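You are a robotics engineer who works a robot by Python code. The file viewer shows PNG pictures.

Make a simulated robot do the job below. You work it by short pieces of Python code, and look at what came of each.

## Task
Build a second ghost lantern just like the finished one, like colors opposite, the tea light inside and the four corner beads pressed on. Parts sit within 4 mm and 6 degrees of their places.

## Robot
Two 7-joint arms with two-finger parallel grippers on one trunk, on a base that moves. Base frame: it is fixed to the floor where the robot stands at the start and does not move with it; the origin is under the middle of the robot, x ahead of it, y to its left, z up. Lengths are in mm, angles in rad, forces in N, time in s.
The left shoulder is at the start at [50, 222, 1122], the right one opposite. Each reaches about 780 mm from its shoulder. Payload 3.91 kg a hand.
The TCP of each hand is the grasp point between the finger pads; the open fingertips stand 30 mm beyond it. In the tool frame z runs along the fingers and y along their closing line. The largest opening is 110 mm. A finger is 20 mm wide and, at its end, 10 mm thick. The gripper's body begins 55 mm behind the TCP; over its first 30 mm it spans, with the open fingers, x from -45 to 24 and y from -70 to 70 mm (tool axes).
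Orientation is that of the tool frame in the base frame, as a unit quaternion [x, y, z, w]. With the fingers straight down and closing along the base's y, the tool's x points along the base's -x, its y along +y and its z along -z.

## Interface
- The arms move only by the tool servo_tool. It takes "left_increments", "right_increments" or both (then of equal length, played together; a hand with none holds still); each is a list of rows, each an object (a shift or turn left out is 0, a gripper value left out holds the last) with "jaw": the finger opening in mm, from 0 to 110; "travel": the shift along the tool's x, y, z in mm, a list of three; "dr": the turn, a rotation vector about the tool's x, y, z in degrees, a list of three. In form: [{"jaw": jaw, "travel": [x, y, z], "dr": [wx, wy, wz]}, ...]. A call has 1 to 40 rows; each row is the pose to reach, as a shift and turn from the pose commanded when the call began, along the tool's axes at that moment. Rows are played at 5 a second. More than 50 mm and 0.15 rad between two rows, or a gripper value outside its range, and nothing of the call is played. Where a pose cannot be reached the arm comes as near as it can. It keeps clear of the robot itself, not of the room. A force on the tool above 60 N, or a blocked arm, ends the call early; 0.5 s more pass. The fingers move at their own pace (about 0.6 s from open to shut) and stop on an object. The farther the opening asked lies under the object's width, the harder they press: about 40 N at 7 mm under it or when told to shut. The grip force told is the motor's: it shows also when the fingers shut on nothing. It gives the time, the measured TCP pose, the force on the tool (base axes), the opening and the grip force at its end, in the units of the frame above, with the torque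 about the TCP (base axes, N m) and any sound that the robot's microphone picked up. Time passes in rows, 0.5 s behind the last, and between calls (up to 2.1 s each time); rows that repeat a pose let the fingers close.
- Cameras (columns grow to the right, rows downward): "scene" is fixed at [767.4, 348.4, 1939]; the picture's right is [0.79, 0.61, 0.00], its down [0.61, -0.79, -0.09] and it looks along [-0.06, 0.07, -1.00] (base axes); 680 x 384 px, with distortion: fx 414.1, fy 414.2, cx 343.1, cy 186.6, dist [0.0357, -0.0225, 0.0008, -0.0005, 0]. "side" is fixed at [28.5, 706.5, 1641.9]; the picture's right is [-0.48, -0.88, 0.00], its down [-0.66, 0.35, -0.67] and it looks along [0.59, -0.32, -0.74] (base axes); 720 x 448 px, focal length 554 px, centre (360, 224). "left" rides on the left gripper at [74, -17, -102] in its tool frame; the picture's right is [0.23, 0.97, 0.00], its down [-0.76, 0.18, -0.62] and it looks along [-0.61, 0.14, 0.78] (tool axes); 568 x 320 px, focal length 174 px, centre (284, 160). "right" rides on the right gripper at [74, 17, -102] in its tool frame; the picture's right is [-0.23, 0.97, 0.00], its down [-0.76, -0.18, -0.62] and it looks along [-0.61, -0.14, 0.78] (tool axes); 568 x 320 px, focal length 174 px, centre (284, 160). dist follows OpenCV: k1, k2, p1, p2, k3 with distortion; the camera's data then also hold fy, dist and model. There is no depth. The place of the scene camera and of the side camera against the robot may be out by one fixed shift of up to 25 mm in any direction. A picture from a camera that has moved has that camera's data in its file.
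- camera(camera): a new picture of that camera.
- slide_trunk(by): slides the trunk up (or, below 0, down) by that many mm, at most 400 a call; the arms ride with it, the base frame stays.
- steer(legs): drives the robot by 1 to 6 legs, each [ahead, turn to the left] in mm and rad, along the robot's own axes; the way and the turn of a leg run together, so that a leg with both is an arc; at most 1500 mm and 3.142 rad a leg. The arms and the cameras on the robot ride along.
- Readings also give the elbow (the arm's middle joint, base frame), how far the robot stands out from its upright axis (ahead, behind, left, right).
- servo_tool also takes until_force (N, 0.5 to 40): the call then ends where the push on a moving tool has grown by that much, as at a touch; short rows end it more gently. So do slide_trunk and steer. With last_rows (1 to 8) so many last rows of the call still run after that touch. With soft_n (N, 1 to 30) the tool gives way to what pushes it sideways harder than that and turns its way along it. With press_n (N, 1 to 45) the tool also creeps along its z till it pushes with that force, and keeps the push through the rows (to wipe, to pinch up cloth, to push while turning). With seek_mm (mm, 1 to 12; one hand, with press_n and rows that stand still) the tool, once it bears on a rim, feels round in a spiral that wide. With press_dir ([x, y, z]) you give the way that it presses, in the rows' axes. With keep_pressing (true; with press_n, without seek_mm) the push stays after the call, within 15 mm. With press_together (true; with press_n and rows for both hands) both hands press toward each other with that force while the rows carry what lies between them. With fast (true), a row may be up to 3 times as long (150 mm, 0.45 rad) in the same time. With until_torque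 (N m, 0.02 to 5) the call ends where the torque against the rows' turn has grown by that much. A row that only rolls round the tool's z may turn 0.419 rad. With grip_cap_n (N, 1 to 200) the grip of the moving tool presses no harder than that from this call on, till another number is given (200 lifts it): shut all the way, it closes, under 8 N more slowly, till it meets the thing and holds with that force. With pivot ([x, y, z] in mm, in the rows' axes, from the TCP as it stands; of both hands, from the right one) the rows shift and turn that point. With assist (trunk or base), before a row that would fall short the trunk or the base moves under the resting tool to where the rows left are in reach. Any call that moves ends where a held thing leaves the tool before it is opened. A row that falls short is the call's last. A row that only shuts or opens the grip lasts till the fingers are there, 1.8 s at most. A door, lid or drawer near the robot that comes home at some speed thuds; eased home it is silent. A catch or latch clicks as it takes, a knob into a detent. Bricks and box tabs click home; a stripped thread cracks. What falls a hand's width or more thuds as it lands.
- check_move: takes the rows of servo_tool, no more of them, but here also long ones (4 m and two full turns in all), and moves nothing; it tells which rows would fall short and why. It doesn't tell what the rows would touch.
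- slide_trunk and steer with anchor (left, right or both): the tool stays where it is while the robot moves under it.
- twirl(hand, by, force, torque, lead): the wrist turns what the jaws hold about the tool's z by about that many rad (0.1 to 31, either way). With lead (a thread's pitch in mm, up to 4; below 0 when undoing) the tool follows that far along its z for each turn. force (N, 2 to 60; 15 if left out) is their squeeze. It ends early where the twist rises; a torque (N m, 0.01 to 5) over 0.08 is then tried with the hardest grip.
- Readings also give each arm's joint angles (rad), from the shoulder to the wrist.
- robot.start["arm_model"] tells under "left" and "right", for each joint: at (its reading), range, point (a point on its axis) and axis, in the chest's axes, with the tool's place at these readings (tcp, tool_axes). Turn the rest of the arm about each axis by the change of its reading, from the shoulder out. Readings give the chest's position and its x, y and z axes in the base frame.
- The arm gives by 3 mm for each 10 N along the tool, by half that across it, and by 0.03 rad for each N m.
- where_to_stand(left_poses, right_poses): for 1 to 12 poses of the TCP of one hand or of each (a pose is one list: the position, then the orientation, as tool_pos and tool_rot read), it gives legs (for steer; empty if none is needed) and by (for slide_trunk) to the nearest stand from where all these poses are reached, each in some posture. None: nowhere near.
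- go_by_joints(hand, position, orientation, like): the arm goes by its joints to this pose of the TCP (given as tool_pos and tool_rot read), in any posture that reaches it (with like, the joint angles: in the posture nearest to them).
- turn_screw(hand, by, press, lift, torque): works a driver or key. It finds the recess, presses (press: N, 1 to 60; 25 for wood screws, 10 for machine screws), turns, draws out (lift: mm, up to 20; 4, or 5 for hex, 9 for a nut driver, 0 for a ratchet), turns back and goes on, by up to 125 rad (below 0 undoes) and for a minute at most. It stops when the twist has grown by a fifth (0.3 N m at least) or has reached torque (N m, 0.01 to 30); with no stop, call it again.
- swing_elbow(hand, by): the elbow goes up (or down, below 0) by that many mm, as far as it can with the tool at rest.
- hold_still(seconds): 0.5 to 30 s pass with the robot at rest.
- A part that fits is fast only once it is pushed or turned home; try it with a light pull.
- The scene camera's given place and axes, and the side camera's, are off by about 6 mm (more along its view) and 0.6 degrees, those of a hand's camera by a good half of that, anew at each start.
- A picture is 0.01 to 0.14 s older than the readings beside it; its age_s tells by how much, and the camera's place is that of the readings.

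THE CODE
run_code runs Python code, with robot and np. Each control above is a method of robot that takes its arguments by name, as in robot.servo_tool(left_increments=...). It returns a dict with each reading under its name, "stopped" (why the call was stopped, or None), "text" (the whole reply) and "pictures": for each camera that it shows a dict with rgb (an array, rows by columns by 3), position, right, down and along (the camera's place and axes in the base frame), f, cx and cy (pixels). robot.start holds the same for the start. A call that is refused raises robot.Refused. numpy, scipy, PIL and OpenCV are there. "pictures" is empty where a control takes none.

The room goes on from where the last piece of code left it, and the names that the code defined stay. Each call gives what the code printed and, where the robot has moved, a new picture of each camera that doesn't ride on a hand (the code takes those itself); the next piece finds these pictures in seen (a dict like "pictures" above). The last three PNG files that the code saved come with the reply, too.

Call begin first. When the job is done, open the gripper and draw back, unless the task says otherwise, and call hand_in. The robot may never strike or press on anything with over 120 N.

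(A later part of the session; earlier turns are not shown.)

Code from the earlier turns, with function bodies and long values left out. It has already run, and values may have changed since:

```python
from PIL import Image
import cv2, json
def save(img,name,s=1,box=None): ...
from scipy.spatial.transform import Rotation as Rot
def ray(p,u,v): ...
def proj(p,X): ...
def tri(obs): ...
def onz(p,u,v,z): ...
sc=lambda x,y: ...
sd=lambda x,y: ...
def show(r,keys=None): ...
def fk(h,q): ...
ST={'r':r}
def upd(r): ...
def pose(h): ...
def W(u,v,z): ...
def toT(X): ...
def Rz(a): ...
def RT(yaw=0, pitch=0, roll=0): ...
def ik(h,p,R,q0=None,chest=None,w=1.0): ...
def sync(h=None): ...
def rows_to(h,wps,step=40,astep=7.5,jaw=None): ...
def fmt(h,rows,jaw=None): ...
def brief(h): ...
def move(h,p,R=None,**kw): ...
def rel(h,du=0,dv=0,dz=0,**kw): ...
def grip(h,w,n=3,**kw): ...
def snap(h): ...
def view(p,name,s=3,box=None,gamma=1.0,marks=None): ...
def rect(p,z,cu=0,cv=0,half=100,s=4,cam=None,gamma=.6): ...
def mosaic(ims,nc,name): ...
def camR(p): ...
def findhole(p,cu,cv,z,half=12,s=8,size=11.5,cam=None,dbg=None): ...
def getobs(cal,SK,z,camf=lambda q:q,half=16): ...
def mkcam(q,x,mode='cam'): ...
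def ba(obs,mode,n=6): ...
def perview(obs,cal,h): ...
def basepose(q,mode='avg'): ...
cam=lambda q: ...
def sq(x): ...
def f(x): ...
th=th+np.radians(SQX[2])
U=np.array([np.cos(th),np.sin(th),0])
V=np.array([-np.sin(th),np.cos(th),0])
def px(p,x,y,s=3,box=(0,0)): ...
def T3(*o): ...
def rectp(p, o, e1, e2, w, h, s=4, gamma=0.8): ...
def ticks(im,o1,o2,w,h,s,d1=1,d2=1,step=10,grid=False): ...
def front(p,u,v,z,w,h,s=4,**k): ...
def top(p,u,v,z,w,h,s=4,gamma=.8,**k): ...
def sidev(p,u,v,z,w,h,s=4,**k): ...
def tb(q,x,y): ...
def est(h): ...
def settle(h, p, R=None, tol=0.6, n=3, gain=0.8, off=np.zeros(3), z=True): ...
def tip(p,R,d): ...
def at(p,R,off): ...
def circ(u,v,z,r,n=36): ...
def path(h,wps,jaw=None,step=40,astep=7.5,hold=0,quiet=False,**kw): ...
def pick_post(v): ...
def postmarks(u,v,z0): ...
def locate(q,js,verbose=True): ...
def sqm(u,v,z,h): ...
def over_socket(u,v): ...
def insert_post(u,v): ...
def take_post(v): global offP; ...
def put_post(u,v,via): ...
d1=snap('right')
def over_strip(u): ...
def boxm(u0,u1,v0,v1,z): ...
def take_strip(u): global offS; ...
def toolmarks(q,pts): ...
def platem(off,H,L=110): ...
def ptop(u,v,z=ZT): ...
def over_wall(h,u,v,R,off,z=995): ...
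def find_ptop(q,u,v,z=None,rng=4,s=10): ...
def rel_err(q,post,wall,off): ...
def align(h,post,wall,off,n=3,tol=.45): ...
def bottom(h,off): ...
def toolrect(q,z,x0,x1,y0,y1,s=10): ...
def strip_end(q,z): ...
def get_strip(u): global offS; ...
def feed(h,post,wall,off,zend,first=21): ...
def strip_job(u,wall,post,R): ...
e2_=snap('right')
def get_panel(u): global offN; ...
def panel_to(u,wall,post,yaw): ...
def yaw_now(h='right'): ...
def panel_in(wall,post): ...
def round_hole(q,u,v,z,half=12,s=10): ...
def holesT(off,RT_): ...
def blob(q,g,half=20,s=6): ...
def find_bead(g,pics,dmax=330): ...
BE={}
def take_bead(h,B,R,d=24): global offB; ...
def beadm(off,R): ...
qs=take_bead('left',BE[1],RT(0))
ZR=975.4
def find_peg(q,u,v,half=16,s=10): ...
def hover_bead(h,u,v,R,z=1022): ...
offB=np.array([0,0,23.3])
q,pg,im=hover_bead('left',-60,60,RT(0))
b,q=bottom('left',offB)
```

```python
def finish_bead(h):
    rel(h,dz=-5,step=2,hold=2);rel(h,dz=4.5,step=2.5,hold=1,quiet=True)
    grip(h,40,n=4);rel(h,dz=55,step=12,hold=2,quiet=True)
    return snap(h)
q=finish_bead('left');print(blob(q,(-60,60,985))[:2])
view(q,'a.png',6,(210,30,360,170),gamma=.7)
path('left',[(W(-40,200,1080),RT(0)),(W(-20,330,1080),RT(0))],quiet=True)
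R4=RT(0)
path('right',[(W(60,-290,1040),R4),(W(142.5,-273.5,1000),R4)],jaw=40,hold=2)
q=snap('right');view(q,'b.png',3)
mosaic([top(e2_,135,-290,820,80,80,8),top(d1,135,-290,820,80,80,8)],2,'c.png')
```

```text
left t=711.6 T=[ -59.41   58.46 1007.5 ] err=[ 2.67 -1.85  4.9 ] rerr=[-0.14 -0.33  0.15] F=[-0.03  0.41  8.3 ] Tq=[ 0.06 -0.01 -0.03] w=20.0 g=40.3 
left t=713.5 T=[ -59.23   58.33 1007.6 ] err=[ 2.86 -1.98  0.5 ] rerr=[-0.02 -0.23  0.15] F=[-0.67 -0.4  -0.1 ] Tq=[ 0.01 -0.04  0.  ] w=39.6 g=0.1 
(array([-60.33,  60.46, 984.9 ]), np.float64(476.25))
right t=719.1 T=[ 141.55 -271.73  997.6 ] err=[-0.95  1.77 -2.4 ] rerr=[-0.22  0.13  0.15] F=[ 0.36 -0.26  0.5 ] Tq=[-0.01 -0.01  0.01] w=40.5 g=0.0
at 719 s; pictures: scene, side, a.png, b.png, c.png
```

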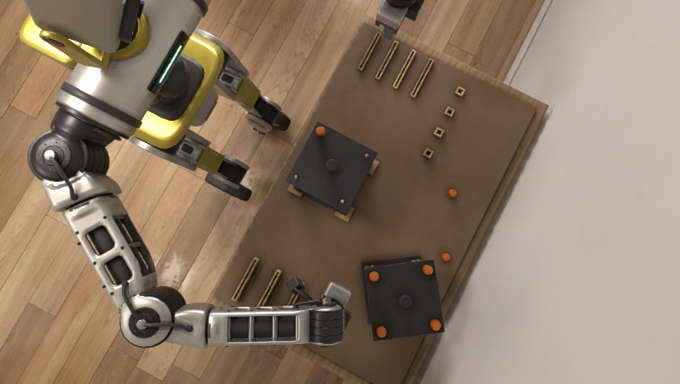

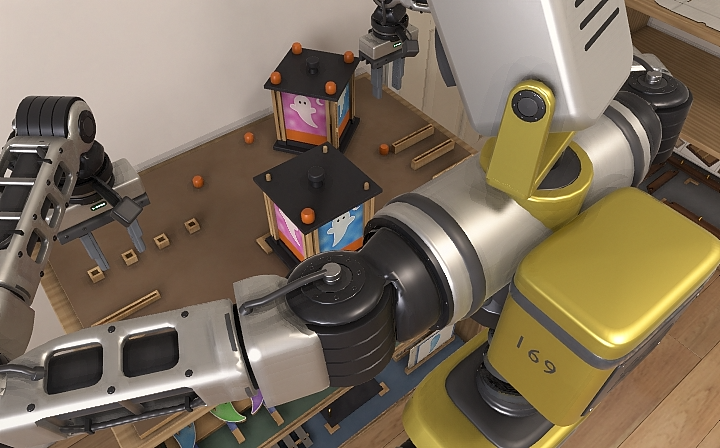

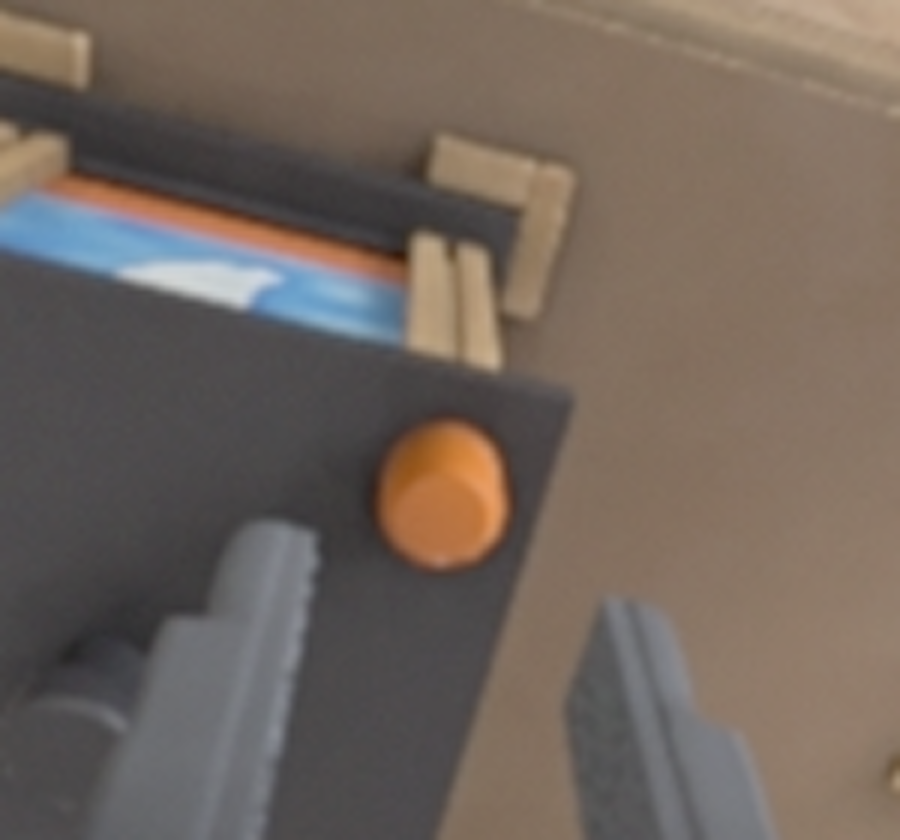

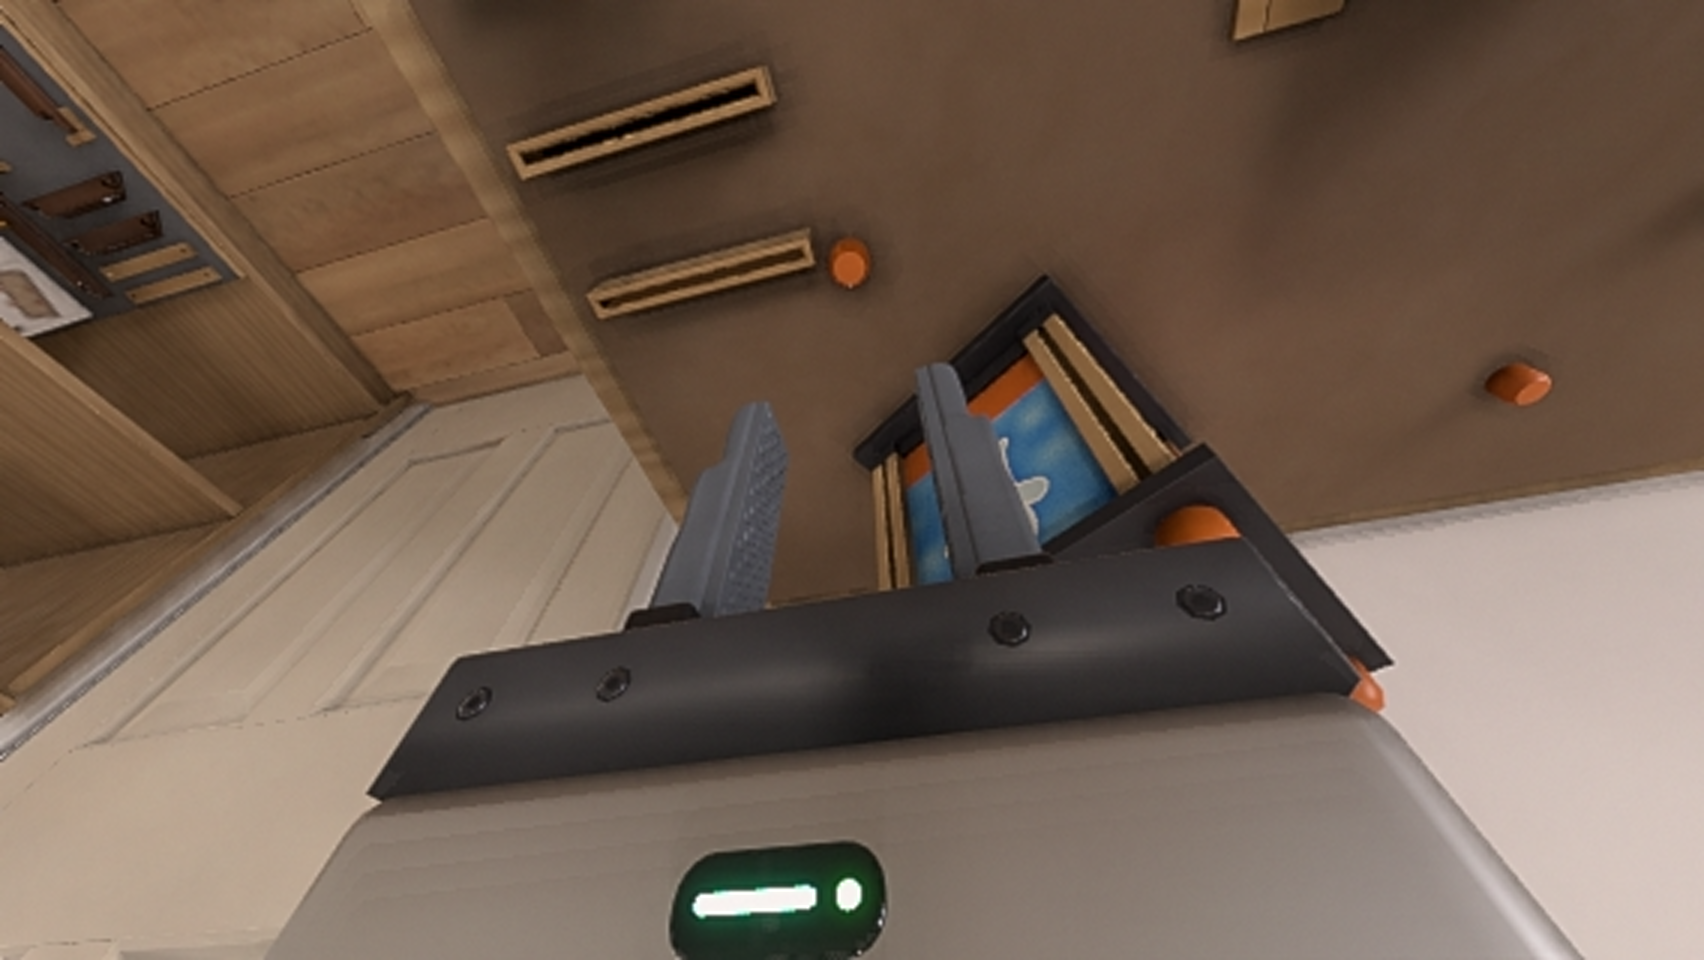

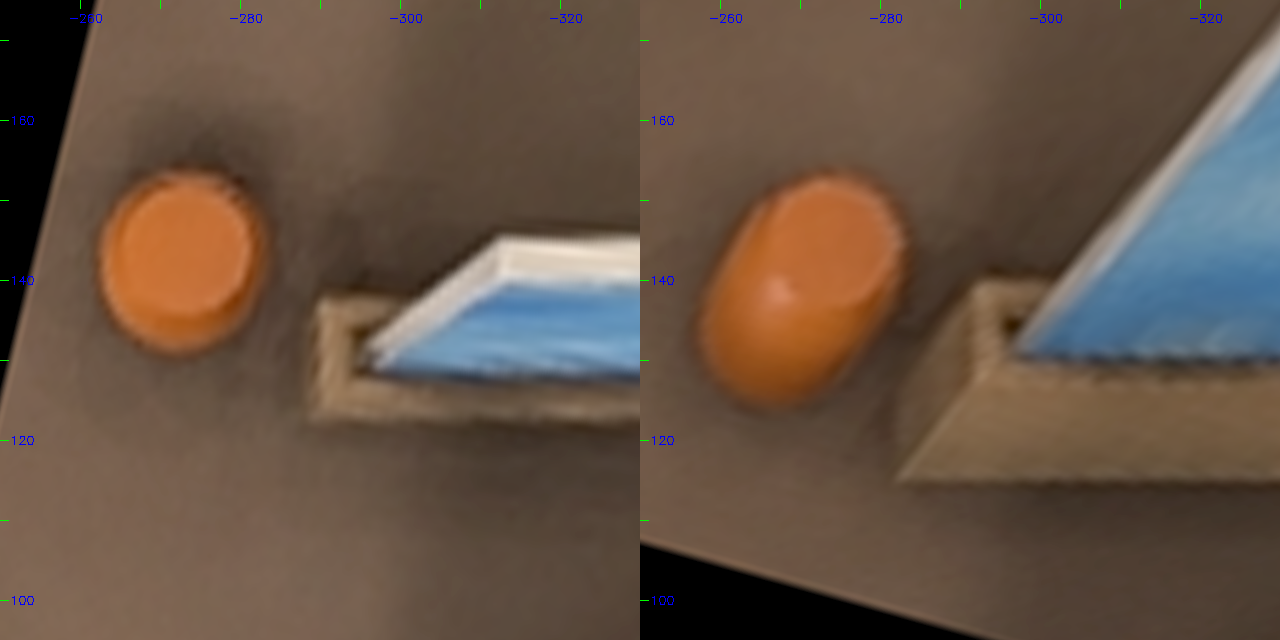

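```python
R4=RT(-292)
print(ik('right',W(142.7,-273.3,835),R4,q0=np.array(ST['r']['right_joint angles'])+[0,0,0,0,0,0,5])[:2])
path('right',[(W(110,-300,1050),RT(0)),(W(110,-300,1050),RT(-100)),(W(110,-300,1050),RT(-200)),(W(120,-295,1050),R4),(W(135,-280,1000),R4)],jaw=40)
print(ST['r']['right_joint angles'])
move('right',W(142.7,-273.3,875),R4,step=12,until_force=4)
q=settle('right',W(142.7,-273.3,875));b=blob(q,BE[4]);X=toT(onz(b[3][0],b[3][1],b[3][2],811.2));print(X,b[1])
view(q,'a.png',3);
```

```text
(array([ 1.18,  0.5 , -1.55,  0.83, -1.72,  1.22,  2.31]), 0.002908123734280698)
right t=728.8 T=[ 136.5  -279.61 1002.5 ] err=[1.5  0.39 2.5 ] rerr=[-0.01  0.26  0.05] F=[ 0.21 -0.54 -0.3 ] Tq=[-0.02 -0.04 -0.03] w=40.5 g=0.2 
[1.424, 0.684, -1.466, 1.171, -1.679, 1.543, 2.442]
right t=734.1 T=[ 141.62 -271.34  874.3 ] err=[-1.08  1.96 -0.7 ] rerr=[-0.01  0.26  0.14] F=[-0.15  0.33 -0.5 ] Tq=[0.01 0.01 0.01] w=40.5 g=0.0 
settled 2 miss [-0.06 -0.26  0.13]
Traceback (most recent call last):
  File "code71", line 7, in <module>
    q=settle('right',W(142.7,-273.3,875));b=blob(q,BE[4]);X=toT(onz(b[3][0],b[3][1],b[3][2],811.2));print(X,b[1])
                                                                    ~^^^
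TypeError: 'NoneType' object is not subscriptable
at 736 s; pictures: scene, side
```

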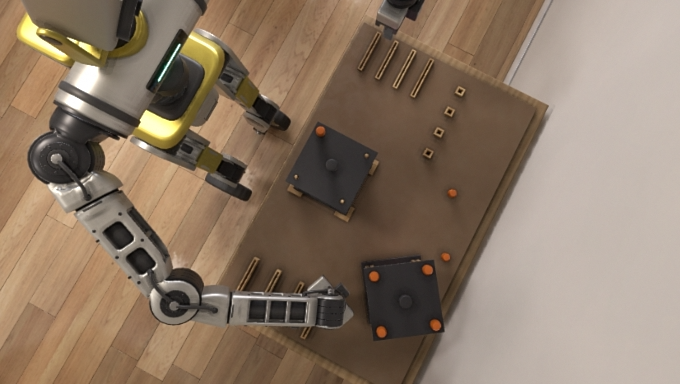

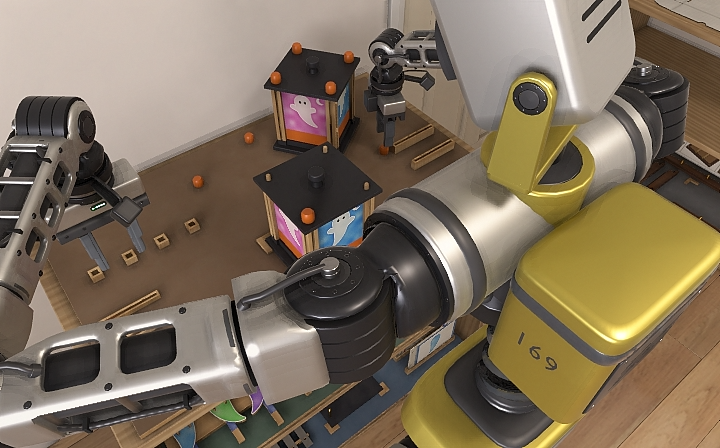

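```python
mosaic([view(q,None,8,(235,70,335,170),marks=proj(cam(q),np.vstack([circ(142.7,-273.3,821.2,8.5,16),circ(142.7,-273.3,811.2,10.8,16)]))),top(q,142.7,-273.3,821.2,80,80,10)],2,'a.png')
```

```text
at 736 s; pictures: a.png
```

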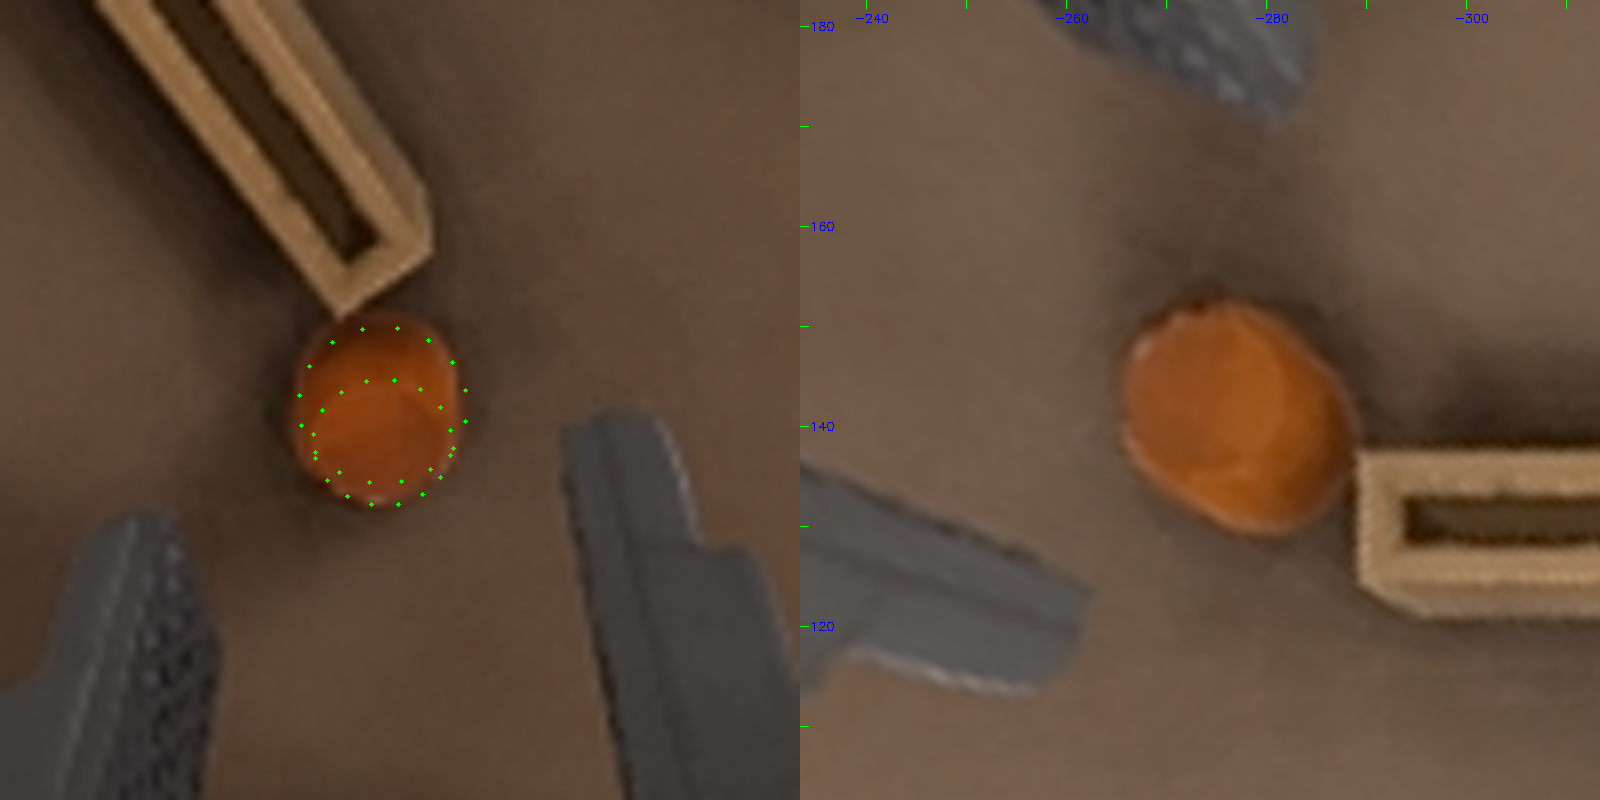

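```python
BE[4]=np.array([143,-273.5,811.2])
qs=take_bead('right',BE[4],R4)
mosaic([view(x,None,9,(255,105,315,165),marks=toolmarks(x,beadm(offB,R4))) for x in qs],3,'a.png')
```

```text
right t=738.5 T=[ 142.95 -271.86  835.7 ] err=[-0.05  1.64  0.5 ] rerr=[-0.11  0.2   0.05] F=[-0.02  0.51  0.6 ] Tq=[-0.01 -0.02 -0.01] w=40.5 g=0.0 
settled 1 miss [0.19 0.02 0.35]
right t=740.6 T=[ 142.31 -273.28  834.5 ] err=[-0.72  1.33 -0.68] rerr=[-0.11  0.2   0.05] F=[-0.71  0.02  0.7 ] Tq=[-0.03 -0.02 -0.03] w=19.7 g=39.7 
pose says [ 0.04 -0.2  23.61]
right t=741.9 T=[ 142.05 -274.25  875.4 ] err=[-0.98  0.36  0.22] rerr=[-0.11  0.2   0.05] F=[-0.05  0.92  0.4 ] Tq=[ 0.    0.   -0.02] w=19.7 g=40.4
at 742 s; pictures: scene, side, a.png
```

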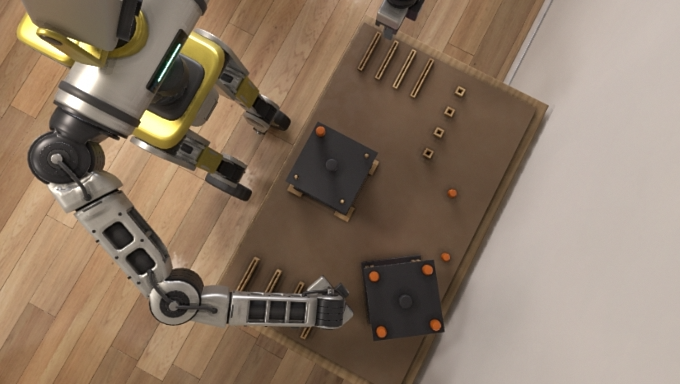

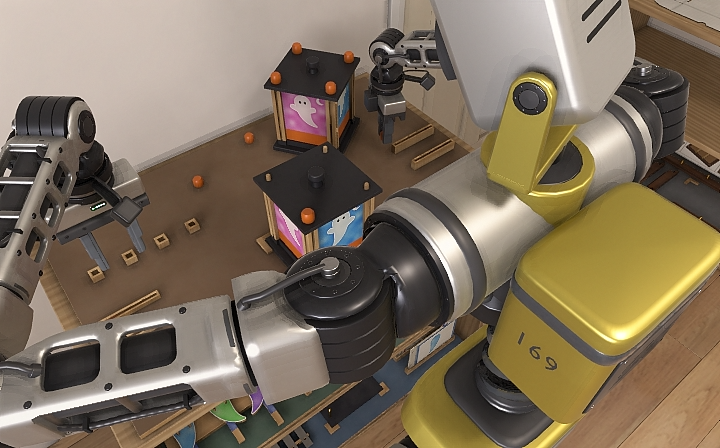

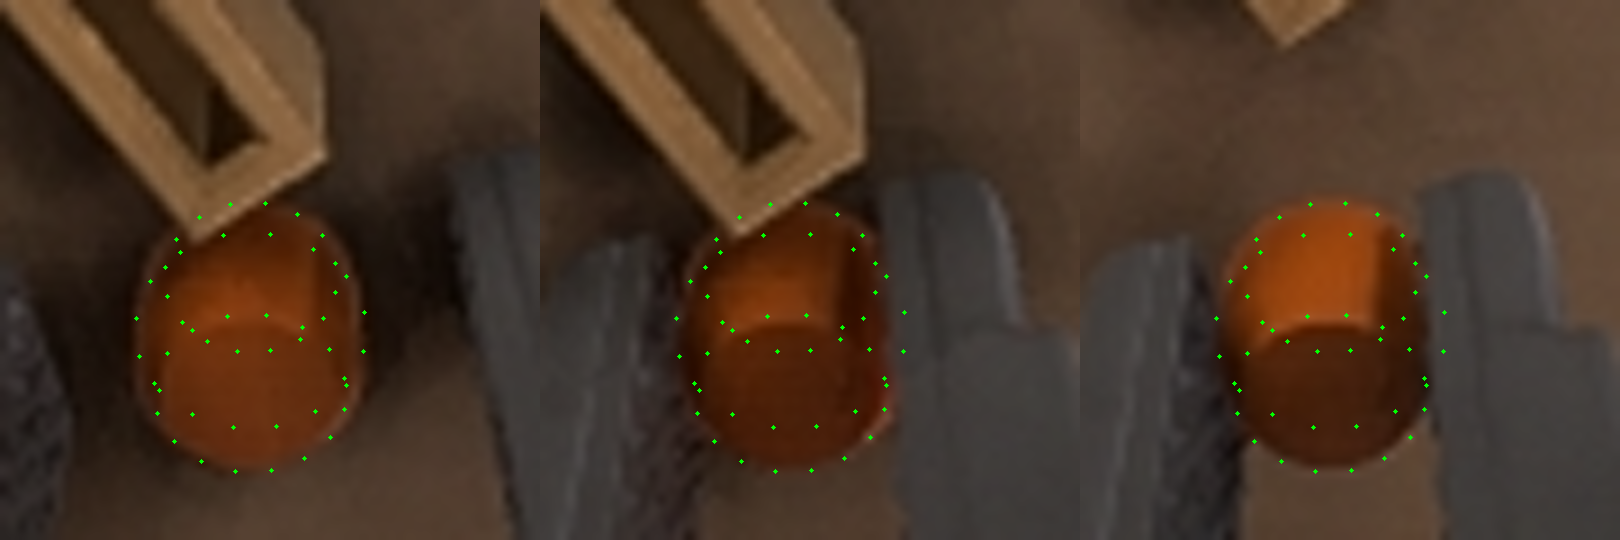

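```python
offB=np.array([0.2,0,23.6]);R5=RT(-180)
path('right',[(W(130,-285,950),R4),(W(115,-295,1070),R4),(W(0,-180,1075),RT(-230)),(W(-50,-80,1075),R5)],quiet=True)
q,pg,im=hover_bead('right',-60,-60,R5,z=1028)
mosaic([im,top(q,-60,-60,985.5,32,32,10,gamma=.7)],2,'a.png')
```

```text
right t=747.8 T=[ -60.73  -58.38 1052.6 ] err=[-0.53  1.62  1.  ] rerr=[ 0.02  0.23 -0.07] F=[-0.36 -0.35 -0.1 ] Tq=[-0.03  0.01  0.06] w=19.7 g=39.5 
settled 2 miss [-0.25 -0.09  0.78]
peg [-61.2 -59.4] 0.34
at 749 s; pictures: scene, side, a.png
```

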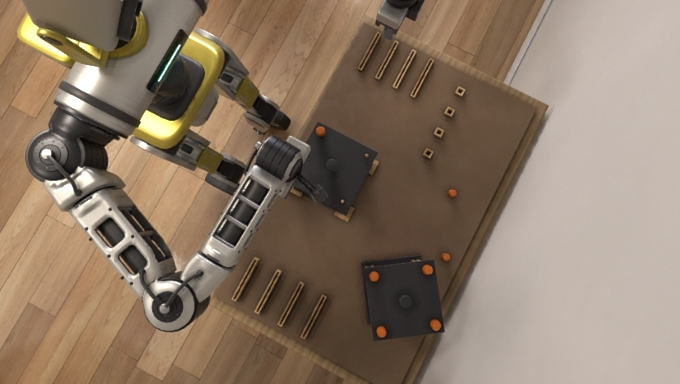

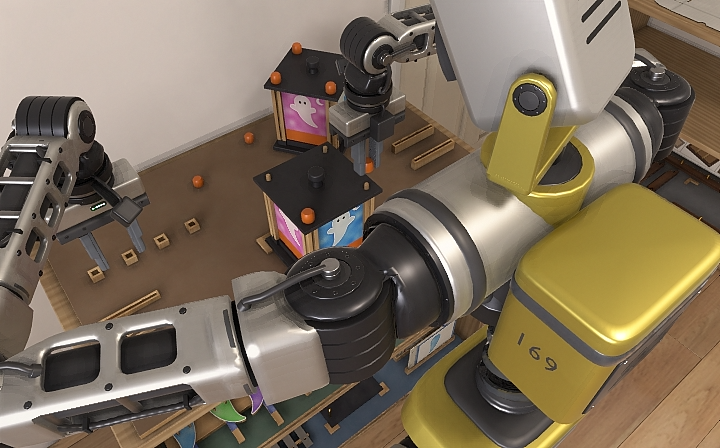

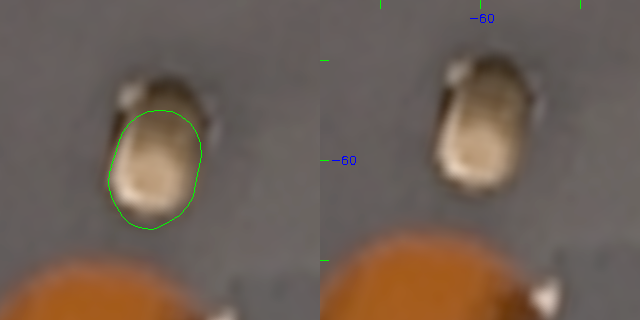

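```python
def press_bead(h,u,v):
    e,Re,_=est(h);z=toT(e+Re@offB)[2]
    rel(h,dz=1000.5-z,step=5,hold=2,quiet=True)
    q=settle(h,W(u,v,1000.5),off=offB,tol=.5)
    r=rel(h,dz=-20,step=1,until_force=5)
    b,q=bottom(h,offB);return b,q,r
b,q,r=press_bead('right',-59.9,-59.8)
i1=view(q,None,7,(230,80,340,180),gamma=.7,marks=toolmarks(q,beadm(offB,R5)))
if b[2]<986.5:
    q=finish_bead('right')
mosaic([i1,view(q,None,7,(230,60,340,160),gamma=.7)],2,'a.png')
```

```text
settled 2 miss [ 0.06 -0.25  0.13]
right t=754.5 T=[ -60.07  -59.91 1018.6 ] err=[1.55 0.17 0.  ] rerr=[0.01 0.11 0.04] F=[-0.76 -0.28  1.8 ] Tq=[-0.03  0.    0.02] w=19.7 g=39.5 stopped in row 10 (right hand): the force on the tool changed by as much as was asked; the commanded pose now lies on the row's line, as far along as the tool got
bottom [-59.92 -59.9  994.46]
at 754 s; pictures: scene, side, a.png
```

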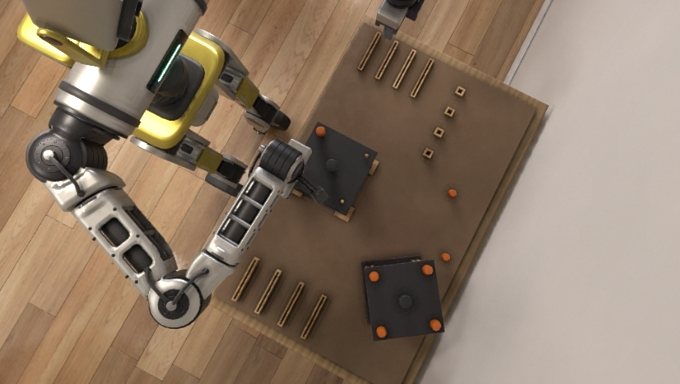

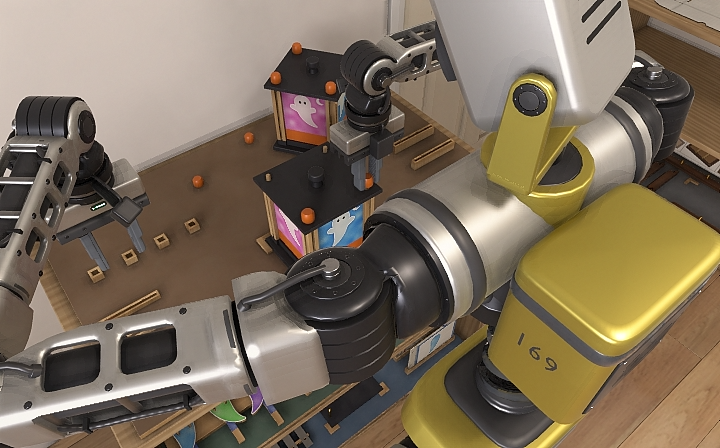

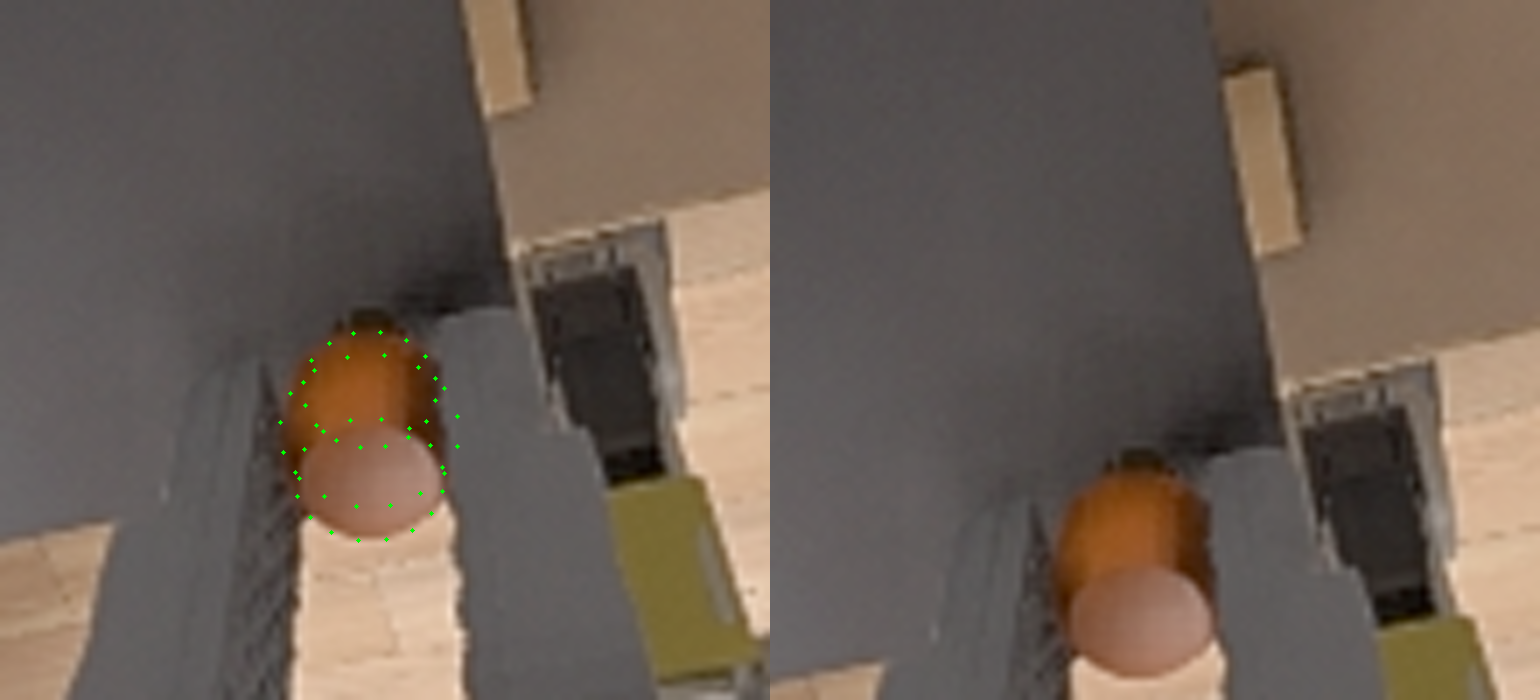

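```python
view(q,'a.png',16,(262,112,304,160),gamma=.5,marks=np.vstack([proj(cam(q),circ(-60,-60,ZR,4.6,16)),toolmarks(q,beadm(offB,R5)[16:32])]))
for i in range(2):
    rel('right',dz=-1.2,hold=4)
```

```text
right t=755.5 T=[ -60.16  -59.79 1018.5 ] err=[1.46 0.28 1.1 ] rerr=[0.01 0.11 0.04] F=[0.41 0.03 3.6 ] Tq=[-0.01 -0.01  0.  ] w=19.7 g=40.0 
right t=756.6 T=[ -60.04  -59.71 1018.3 ] err=[1.58 0.37 2.1 ] rerr=[0.   0.   0.04] F=[-0.36 -0.35  5.2 ] Tq=[-0.02  0.    0.  ] w=19.7 g=39.9
at 757 s; pictures: scene, side, a.png
```

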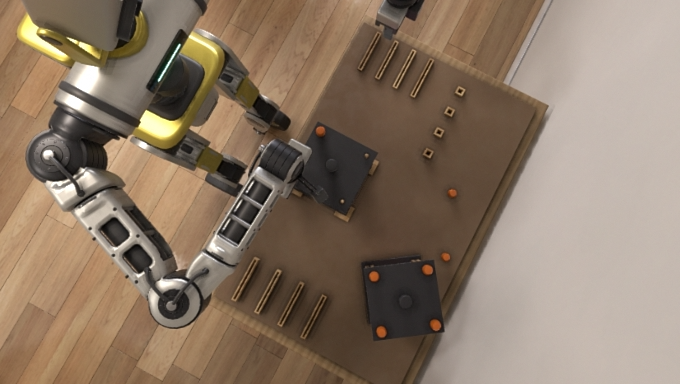

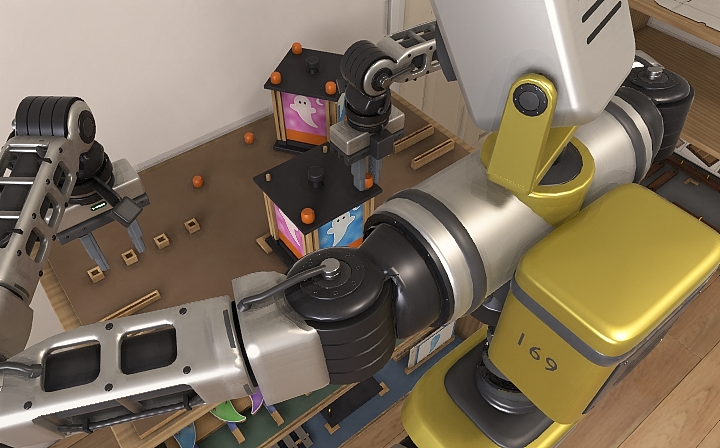

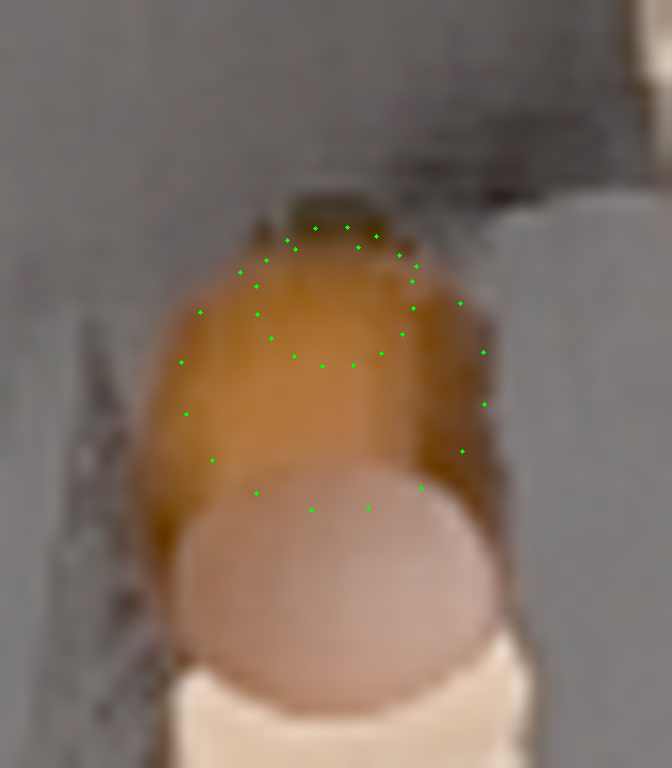

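```python
rel('right',dz=6,step=2,hold=1)
rel('right',du=1.4,hold=2)
b,q=bottom('right',offB)
r=rel('right',dz=-19,step=1,until_force=6)
b,q=bottom('right',offB)
view(q,'a.png',16,(262,112,304,160),gamma=.5,marks=np.vstack([proj(cam(q),circ(-60,-60,ZR,4.6,16)),toolmarks(q,beadm(offB,R5)[16:32])]));
```

```text
right t=757.5 T=[ -60.45  -58.53 1021.3 ] err=[ 1.17  1.55 -0.9 ] rerr=[0.01 0.11 0.04] F=[ 0.41 -0.57  0.5 ] Tq=[0.   0.01 0.02] w=19.7 g=39.7 
right t=758.2 T=[ -58.83  -58.49 1021.1 ] err=[ 1.39  1.59 -1.1 ] rerr=[ 0.02  0.23 -0.07] F=[-0.49  0.08 -0.1 ] Tq=[ 0.    0.03 -0.01] w=19.7 g=40.1 
bottom [-59.06 -59.06 997.75]
right t=762.3 T=[ -59.17  -59.35 1007.6 ] err=[1.05 0.73 0.  ] rerr=[0.   0.   0.04] F=[-0.56 -0.31  0.5 ] Tq=[-0.06 -0.04  0.  ] w=19.7 g=40.4 stopped in row 18 (right hand): the force on the tool changed by as much as was asked; the commanded pose now lies on the row's line, as far along as the tool got heard: snap
bottom [-58.97 -59.8  984.3 ]
at 762 s; pictures: scene, side, a.png
```

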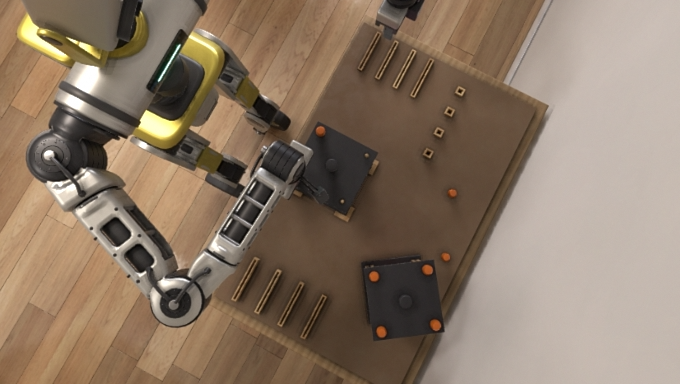

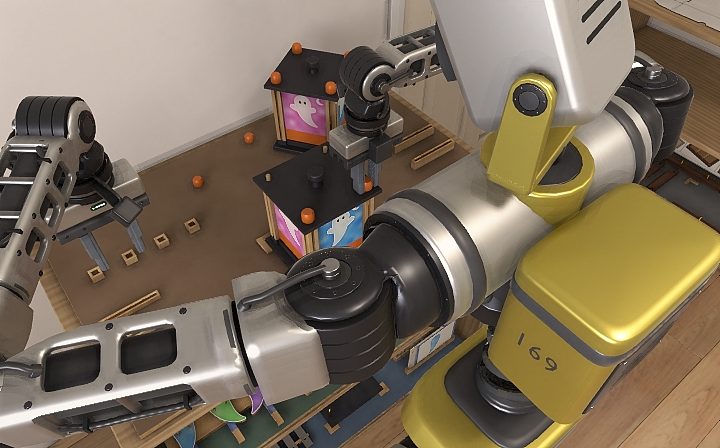

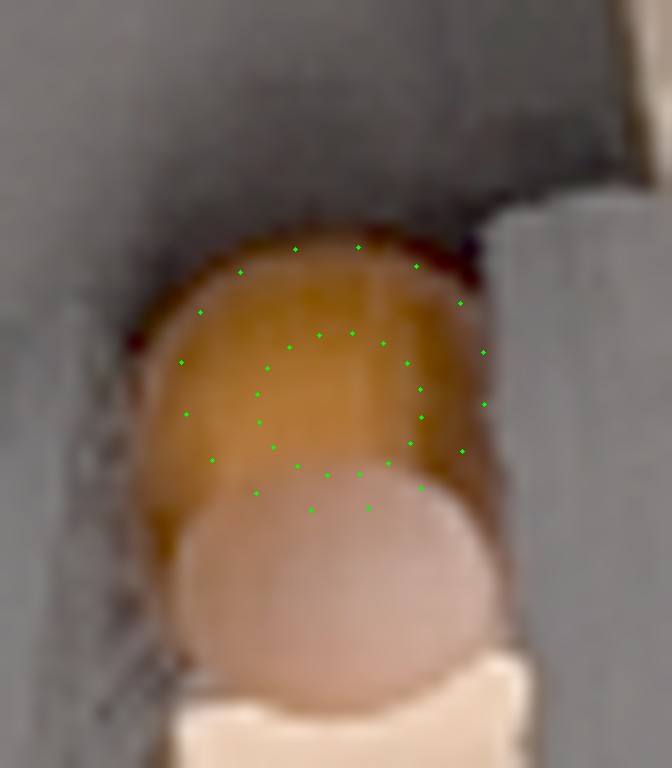

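```python
q=finish_bead('right');view(q,'a.png',6,(210,30,360,170),gamma=.7)
path('right',[(W(-80,-150,1090),RT(-130)),(W(-110,-300,1090),RT(-60))],jaw=60)
print(toT(np.array(ST['r']['chest position'])),ST['r']['trunk travel left (down, up)'],ST['r']['stands out'])
def ik2(h,p,R,phi,cz,q0,cuv=(-420.6,-3.5)):
    r0=ST['r'];r=dict(r0);Rc=Rz(np.degrees(th)+phi);r['chest axes']=Rc.T.tolist();r['chest position']=W(*cuv,cz);ST['r']=r
    try: out=ik(h,p,R,q0=q0)
    finally: ST['r']=r0
    return out
q0=[1.4,.3,-1.6,.8,1.4,-1.3,0]
for phi in(-30,-45,-60):
  for cz in(1215,1120):
    print('phi',phi,'cz',cz)
    for name,B,R in(('b2',BE[2],RT(0,20)),('b3',BE[3],RT(-30,20)),('b3',BE[3],RT(-30,30)),('p1',(60,60,1000),RT(0,20)),('p2',(60,-60,1000),RT(-30,25))):
        qq,e,el=ik2('left',tip(W(*B),R,24),R,phi,cz,q0);print('  ',name,qq,round(e,1),toT(el).round())
lp=[list(map(float,tip(W(*B),R,24)))+list(map(float,Rot.from_matrix(R).as_quat())) for B,R in((BE[2],RT(0,20)),(BE[3],RT(-30,25)))]
print(robot.where_to_stand(left_poses=lp)['text'])
```

```text
right t=763.3 T=[ -59.19  -58.84 1007.6 ] err=[1.03 1.24 5.  ] rerr=[ 0.    0.   -0.07] F=[-0.59 -1.12  9.7 ] Tq=[-0.15  0.01  0.03] w=19.7 g=39.8 
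right t=765.2 T=[ -58.56  -59.34 1007.5 ] err=[1.66 0.73 0.4 ] rerr=[-0.1   0.12  0.04] F=[ 0.51 -0.59 -0.7 ] Tq=[-0.    0.04 -0.02] w=39.7 g=0.1 
right t=770.9 T=[-108.5  -298.91 1090.5 ] err=[1.5  1.09 0.5 ] rerr=[-0.12  0.22 -0.03] F=[ 0.1  -0.62 -0.5 ] Tq=[ 0.    0.03 -0.01] w=59.8 g=0.0 
[-420.02   -3.7  1235.7 ] [-478.0, 4.0] [450.0, 293.0, 561.0, 576.0]
phi -30 cz 1215
   b2 [ 0.93  0.8  -1.07  0.93  0.99 -1.04  0.67] 0.0 [  -8.  246. 1090.]
   b3 [ 1.2   0.27 -1.37  0.14  1.48 -0.79 -0.16] 34.8 [   1.   79. 1113.]
   b3 [ 1.15  0.27 -1.03  0.14  1.22 -0.67 -0.23] 14.7 [  -1.   83. 1105.]
   p1 [ 1.52  1.26 -1.57  2.31  1.18 -1.55  1.58] 0.0 [ -32.  348. 1209.]
   p2 [ 1.51  0.96 -1.58  2.18  1.09 -1.4   1.26] 0.0 [  12.  272. 1204.]
phi -30 cz 1120
   b2 [ 1.16  0.95 -1.25  1.15  1.12 -1.19  0.75] 0.0 [   1.  276. 1050.]
   b3 [ 1.35  0.27 -1.11  0.14  1.2  -1.02 -0.17] 14.6 [  13.   75. 1065.]
   b3 [ 1.2   0.44 -0.97  0.51  1.03 -0.96  0.  ] 0.0 [  16.  129. 1031.]
   p1 [ 1.95  1.23 -1.67  2.26  1.48 -1.68  1.53] 0.0 [ -33.  345. 1163.]
   p2 [ 1.87  0.95 -1.64  2.15  1.4  -1.47  1.21] 0.0 [   7.  272. 1174.]
phi -45 cz 1215
   b2 [ 0.57  1.23 -0.92  1.21  1.12 -0.92  0.84] 0.0 [  17.  263. 1126.]
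   b3 [ 1.02  0.63 -0.78  0.36  1.05 -0.96 -0.13] 0.0 [  43.   79. 1097.]
   b3 [ 0.81  0.79 -0.78  0.76  1.03 -0.81  0.1 ] 0.0 [  34.  142. 1074.]
   p1 [ 1.    1.73 -1.1   2.46  1.22 -1.45  1.58] 7.2 [ -33.  342. 1239.]
   p2 [ 1.27  1.38 -1.34  2.4   1.06 -1.44  1.31] 0.0 [  28.  270. 1197.]
phi -45 cz 1120
   b2 [ 0.78  1.4  -1.01  1.4   1.22 -1.09  0.85] 0.0 [  16.  285. 1081.]
   b3 [ 1.14  0.87 -1.08  0.77  1.23 -1.14  0.12] 0.0 [  60.  137. 1043.]
   b3 [ 0.97  0.99 -0.97  1.03  1.13 -0.97  0.27] 0.0 [  49.  180. 1029.]
   p1 [ 0.51  2.03 -0.32  2.45  1.65 -1.37  1.5 ] 0.0 [ -69.  341. 1239.]
   p2 [ 1.79  1.36 -1.49  2.36  1.4  -1.61  1.25] 0.0 [  31.  264. 1140.]
phi -60 cz 1215
   b2 [ 0.21  1.64 -1.1   1.35  1.51 -0.49  0.97] 0.0 [  59.  206. 1221.]
   b3 [ 0.52  1.12 -0.62  0.85  1.28 -0.93  0.1 ] 0.0 [  66.  124. 1102.]
   b3 [ 0.28  1.2  -0.54  1.04  1.22 -0.68  0.28] 0.0 [  58.  159. 1107.]
   p1 [ 0.98  2.26 -1.29  2.46  1.4  -1.11  1.39] 31.5 [ -65.  308. 1317.]
   p2 [ 1.06  1.86 -1.21  2.46  1.21 -1.24  1.25] 23.4 [  22.  257. 1253.]
phi -60 cz 1120
   b2 [ 0.6   1.85 -1.28  1.52  1.56 -0.69  0.88] 0.0 [  33.  237. 1176.]
   b3 [ 0.7   1.35 -0.84  1.08  1.4  -1.04  0.22] 0.0 [  76.  155. 1068.]
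   b3 [ 0.42  1.46 -0.72  1.27  1.36 -0.76  0.39] 0.0 [  68.  184. 1085.]
   p1 [ 1.41  2.23 -1.05  2.46  1.66 -1.66  1.3 ] 18.9 [ -73.  330. 1157.]
   p2 [ 1.4   1.83 -1.04  2.46  1.53 -1.61  1.16] 13.4 [  21.  260. 1140.]
legs: None
by: None
at 771 s; pictures: scene, side, a.png
```

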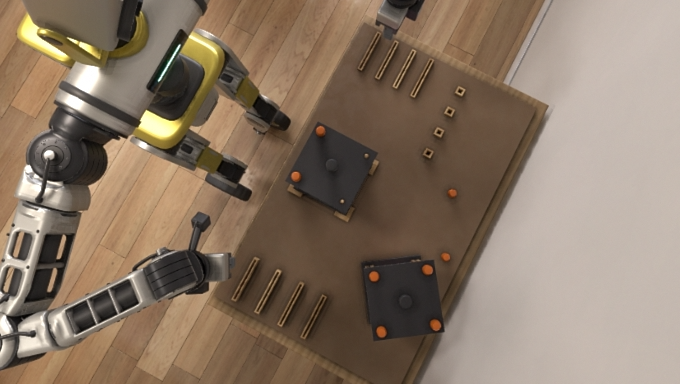

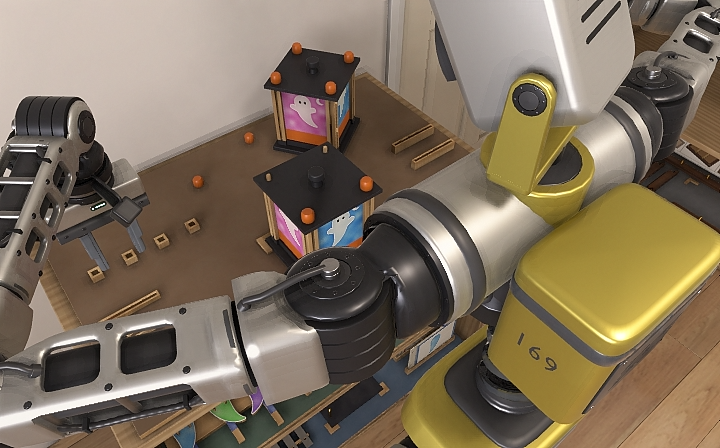

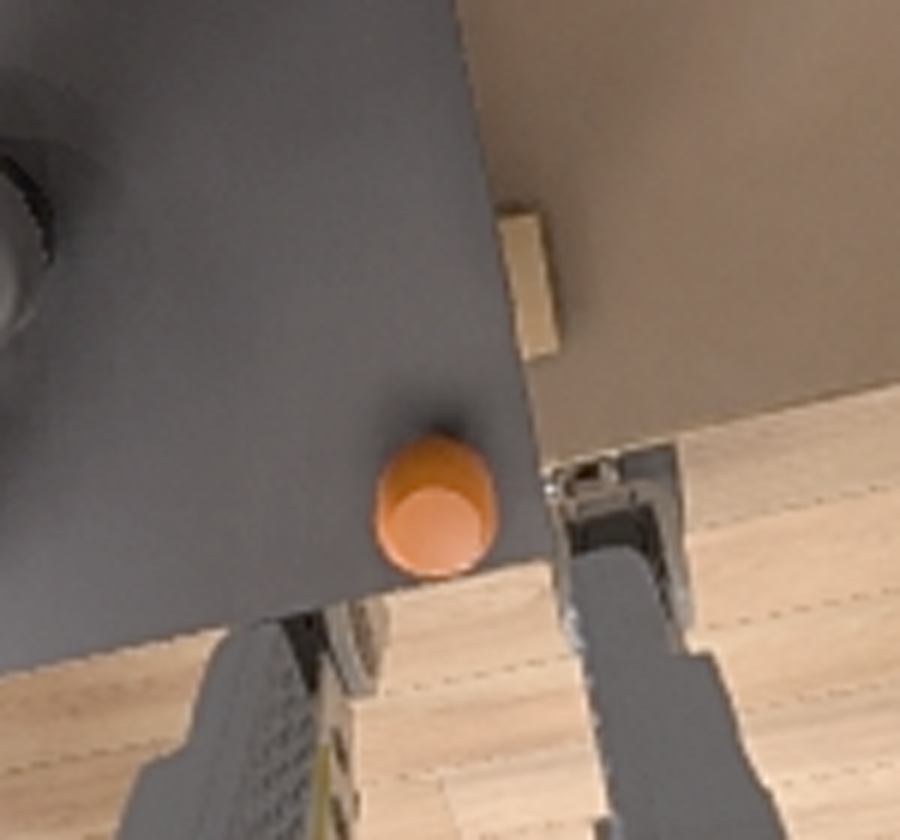

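```python
move('left',W(-60,330,1110),RT(0),quiet=True)
r=upd(robot.steer(legs=[[0,-0.35]]));show(r);sync()
```

```text
stopped None; time 773.2; robot x, y, heading [245.7, 374.0, -0.185]; stands out [409.0, 293.0, 572.0, 575.0]; chest position [245.5, 369.0, 1235.7]; trunk travel left (down, up) [-478.0, 4.0]; 
left [662.6, 629.5, 1108.4] [0.092, 0.996, 0.0, 0.002] F [-0.6, -0.4, 0.0] T [-0.05, -0.03, 0.0] w 39.6 0.0 q [1.442, 1.321, -1.201, 2.061, 1.656, -1.799, 0.74] el [479.3, 842.9, 1227.6]
right [497.8, 20.9, 1090.1] [0.579, 0.815, -0.003, -0.002] F [-0.3, 0.4, 0.5] T [-0.02, -0.03, 0.0] w 59.8 0.1 q [1.422, 1.388, -1.232, 2.307, -1.459, 1.737, -1.162] el [274.7, -158.0, 1232.4]
at 773 s; pictures: scene, side
```

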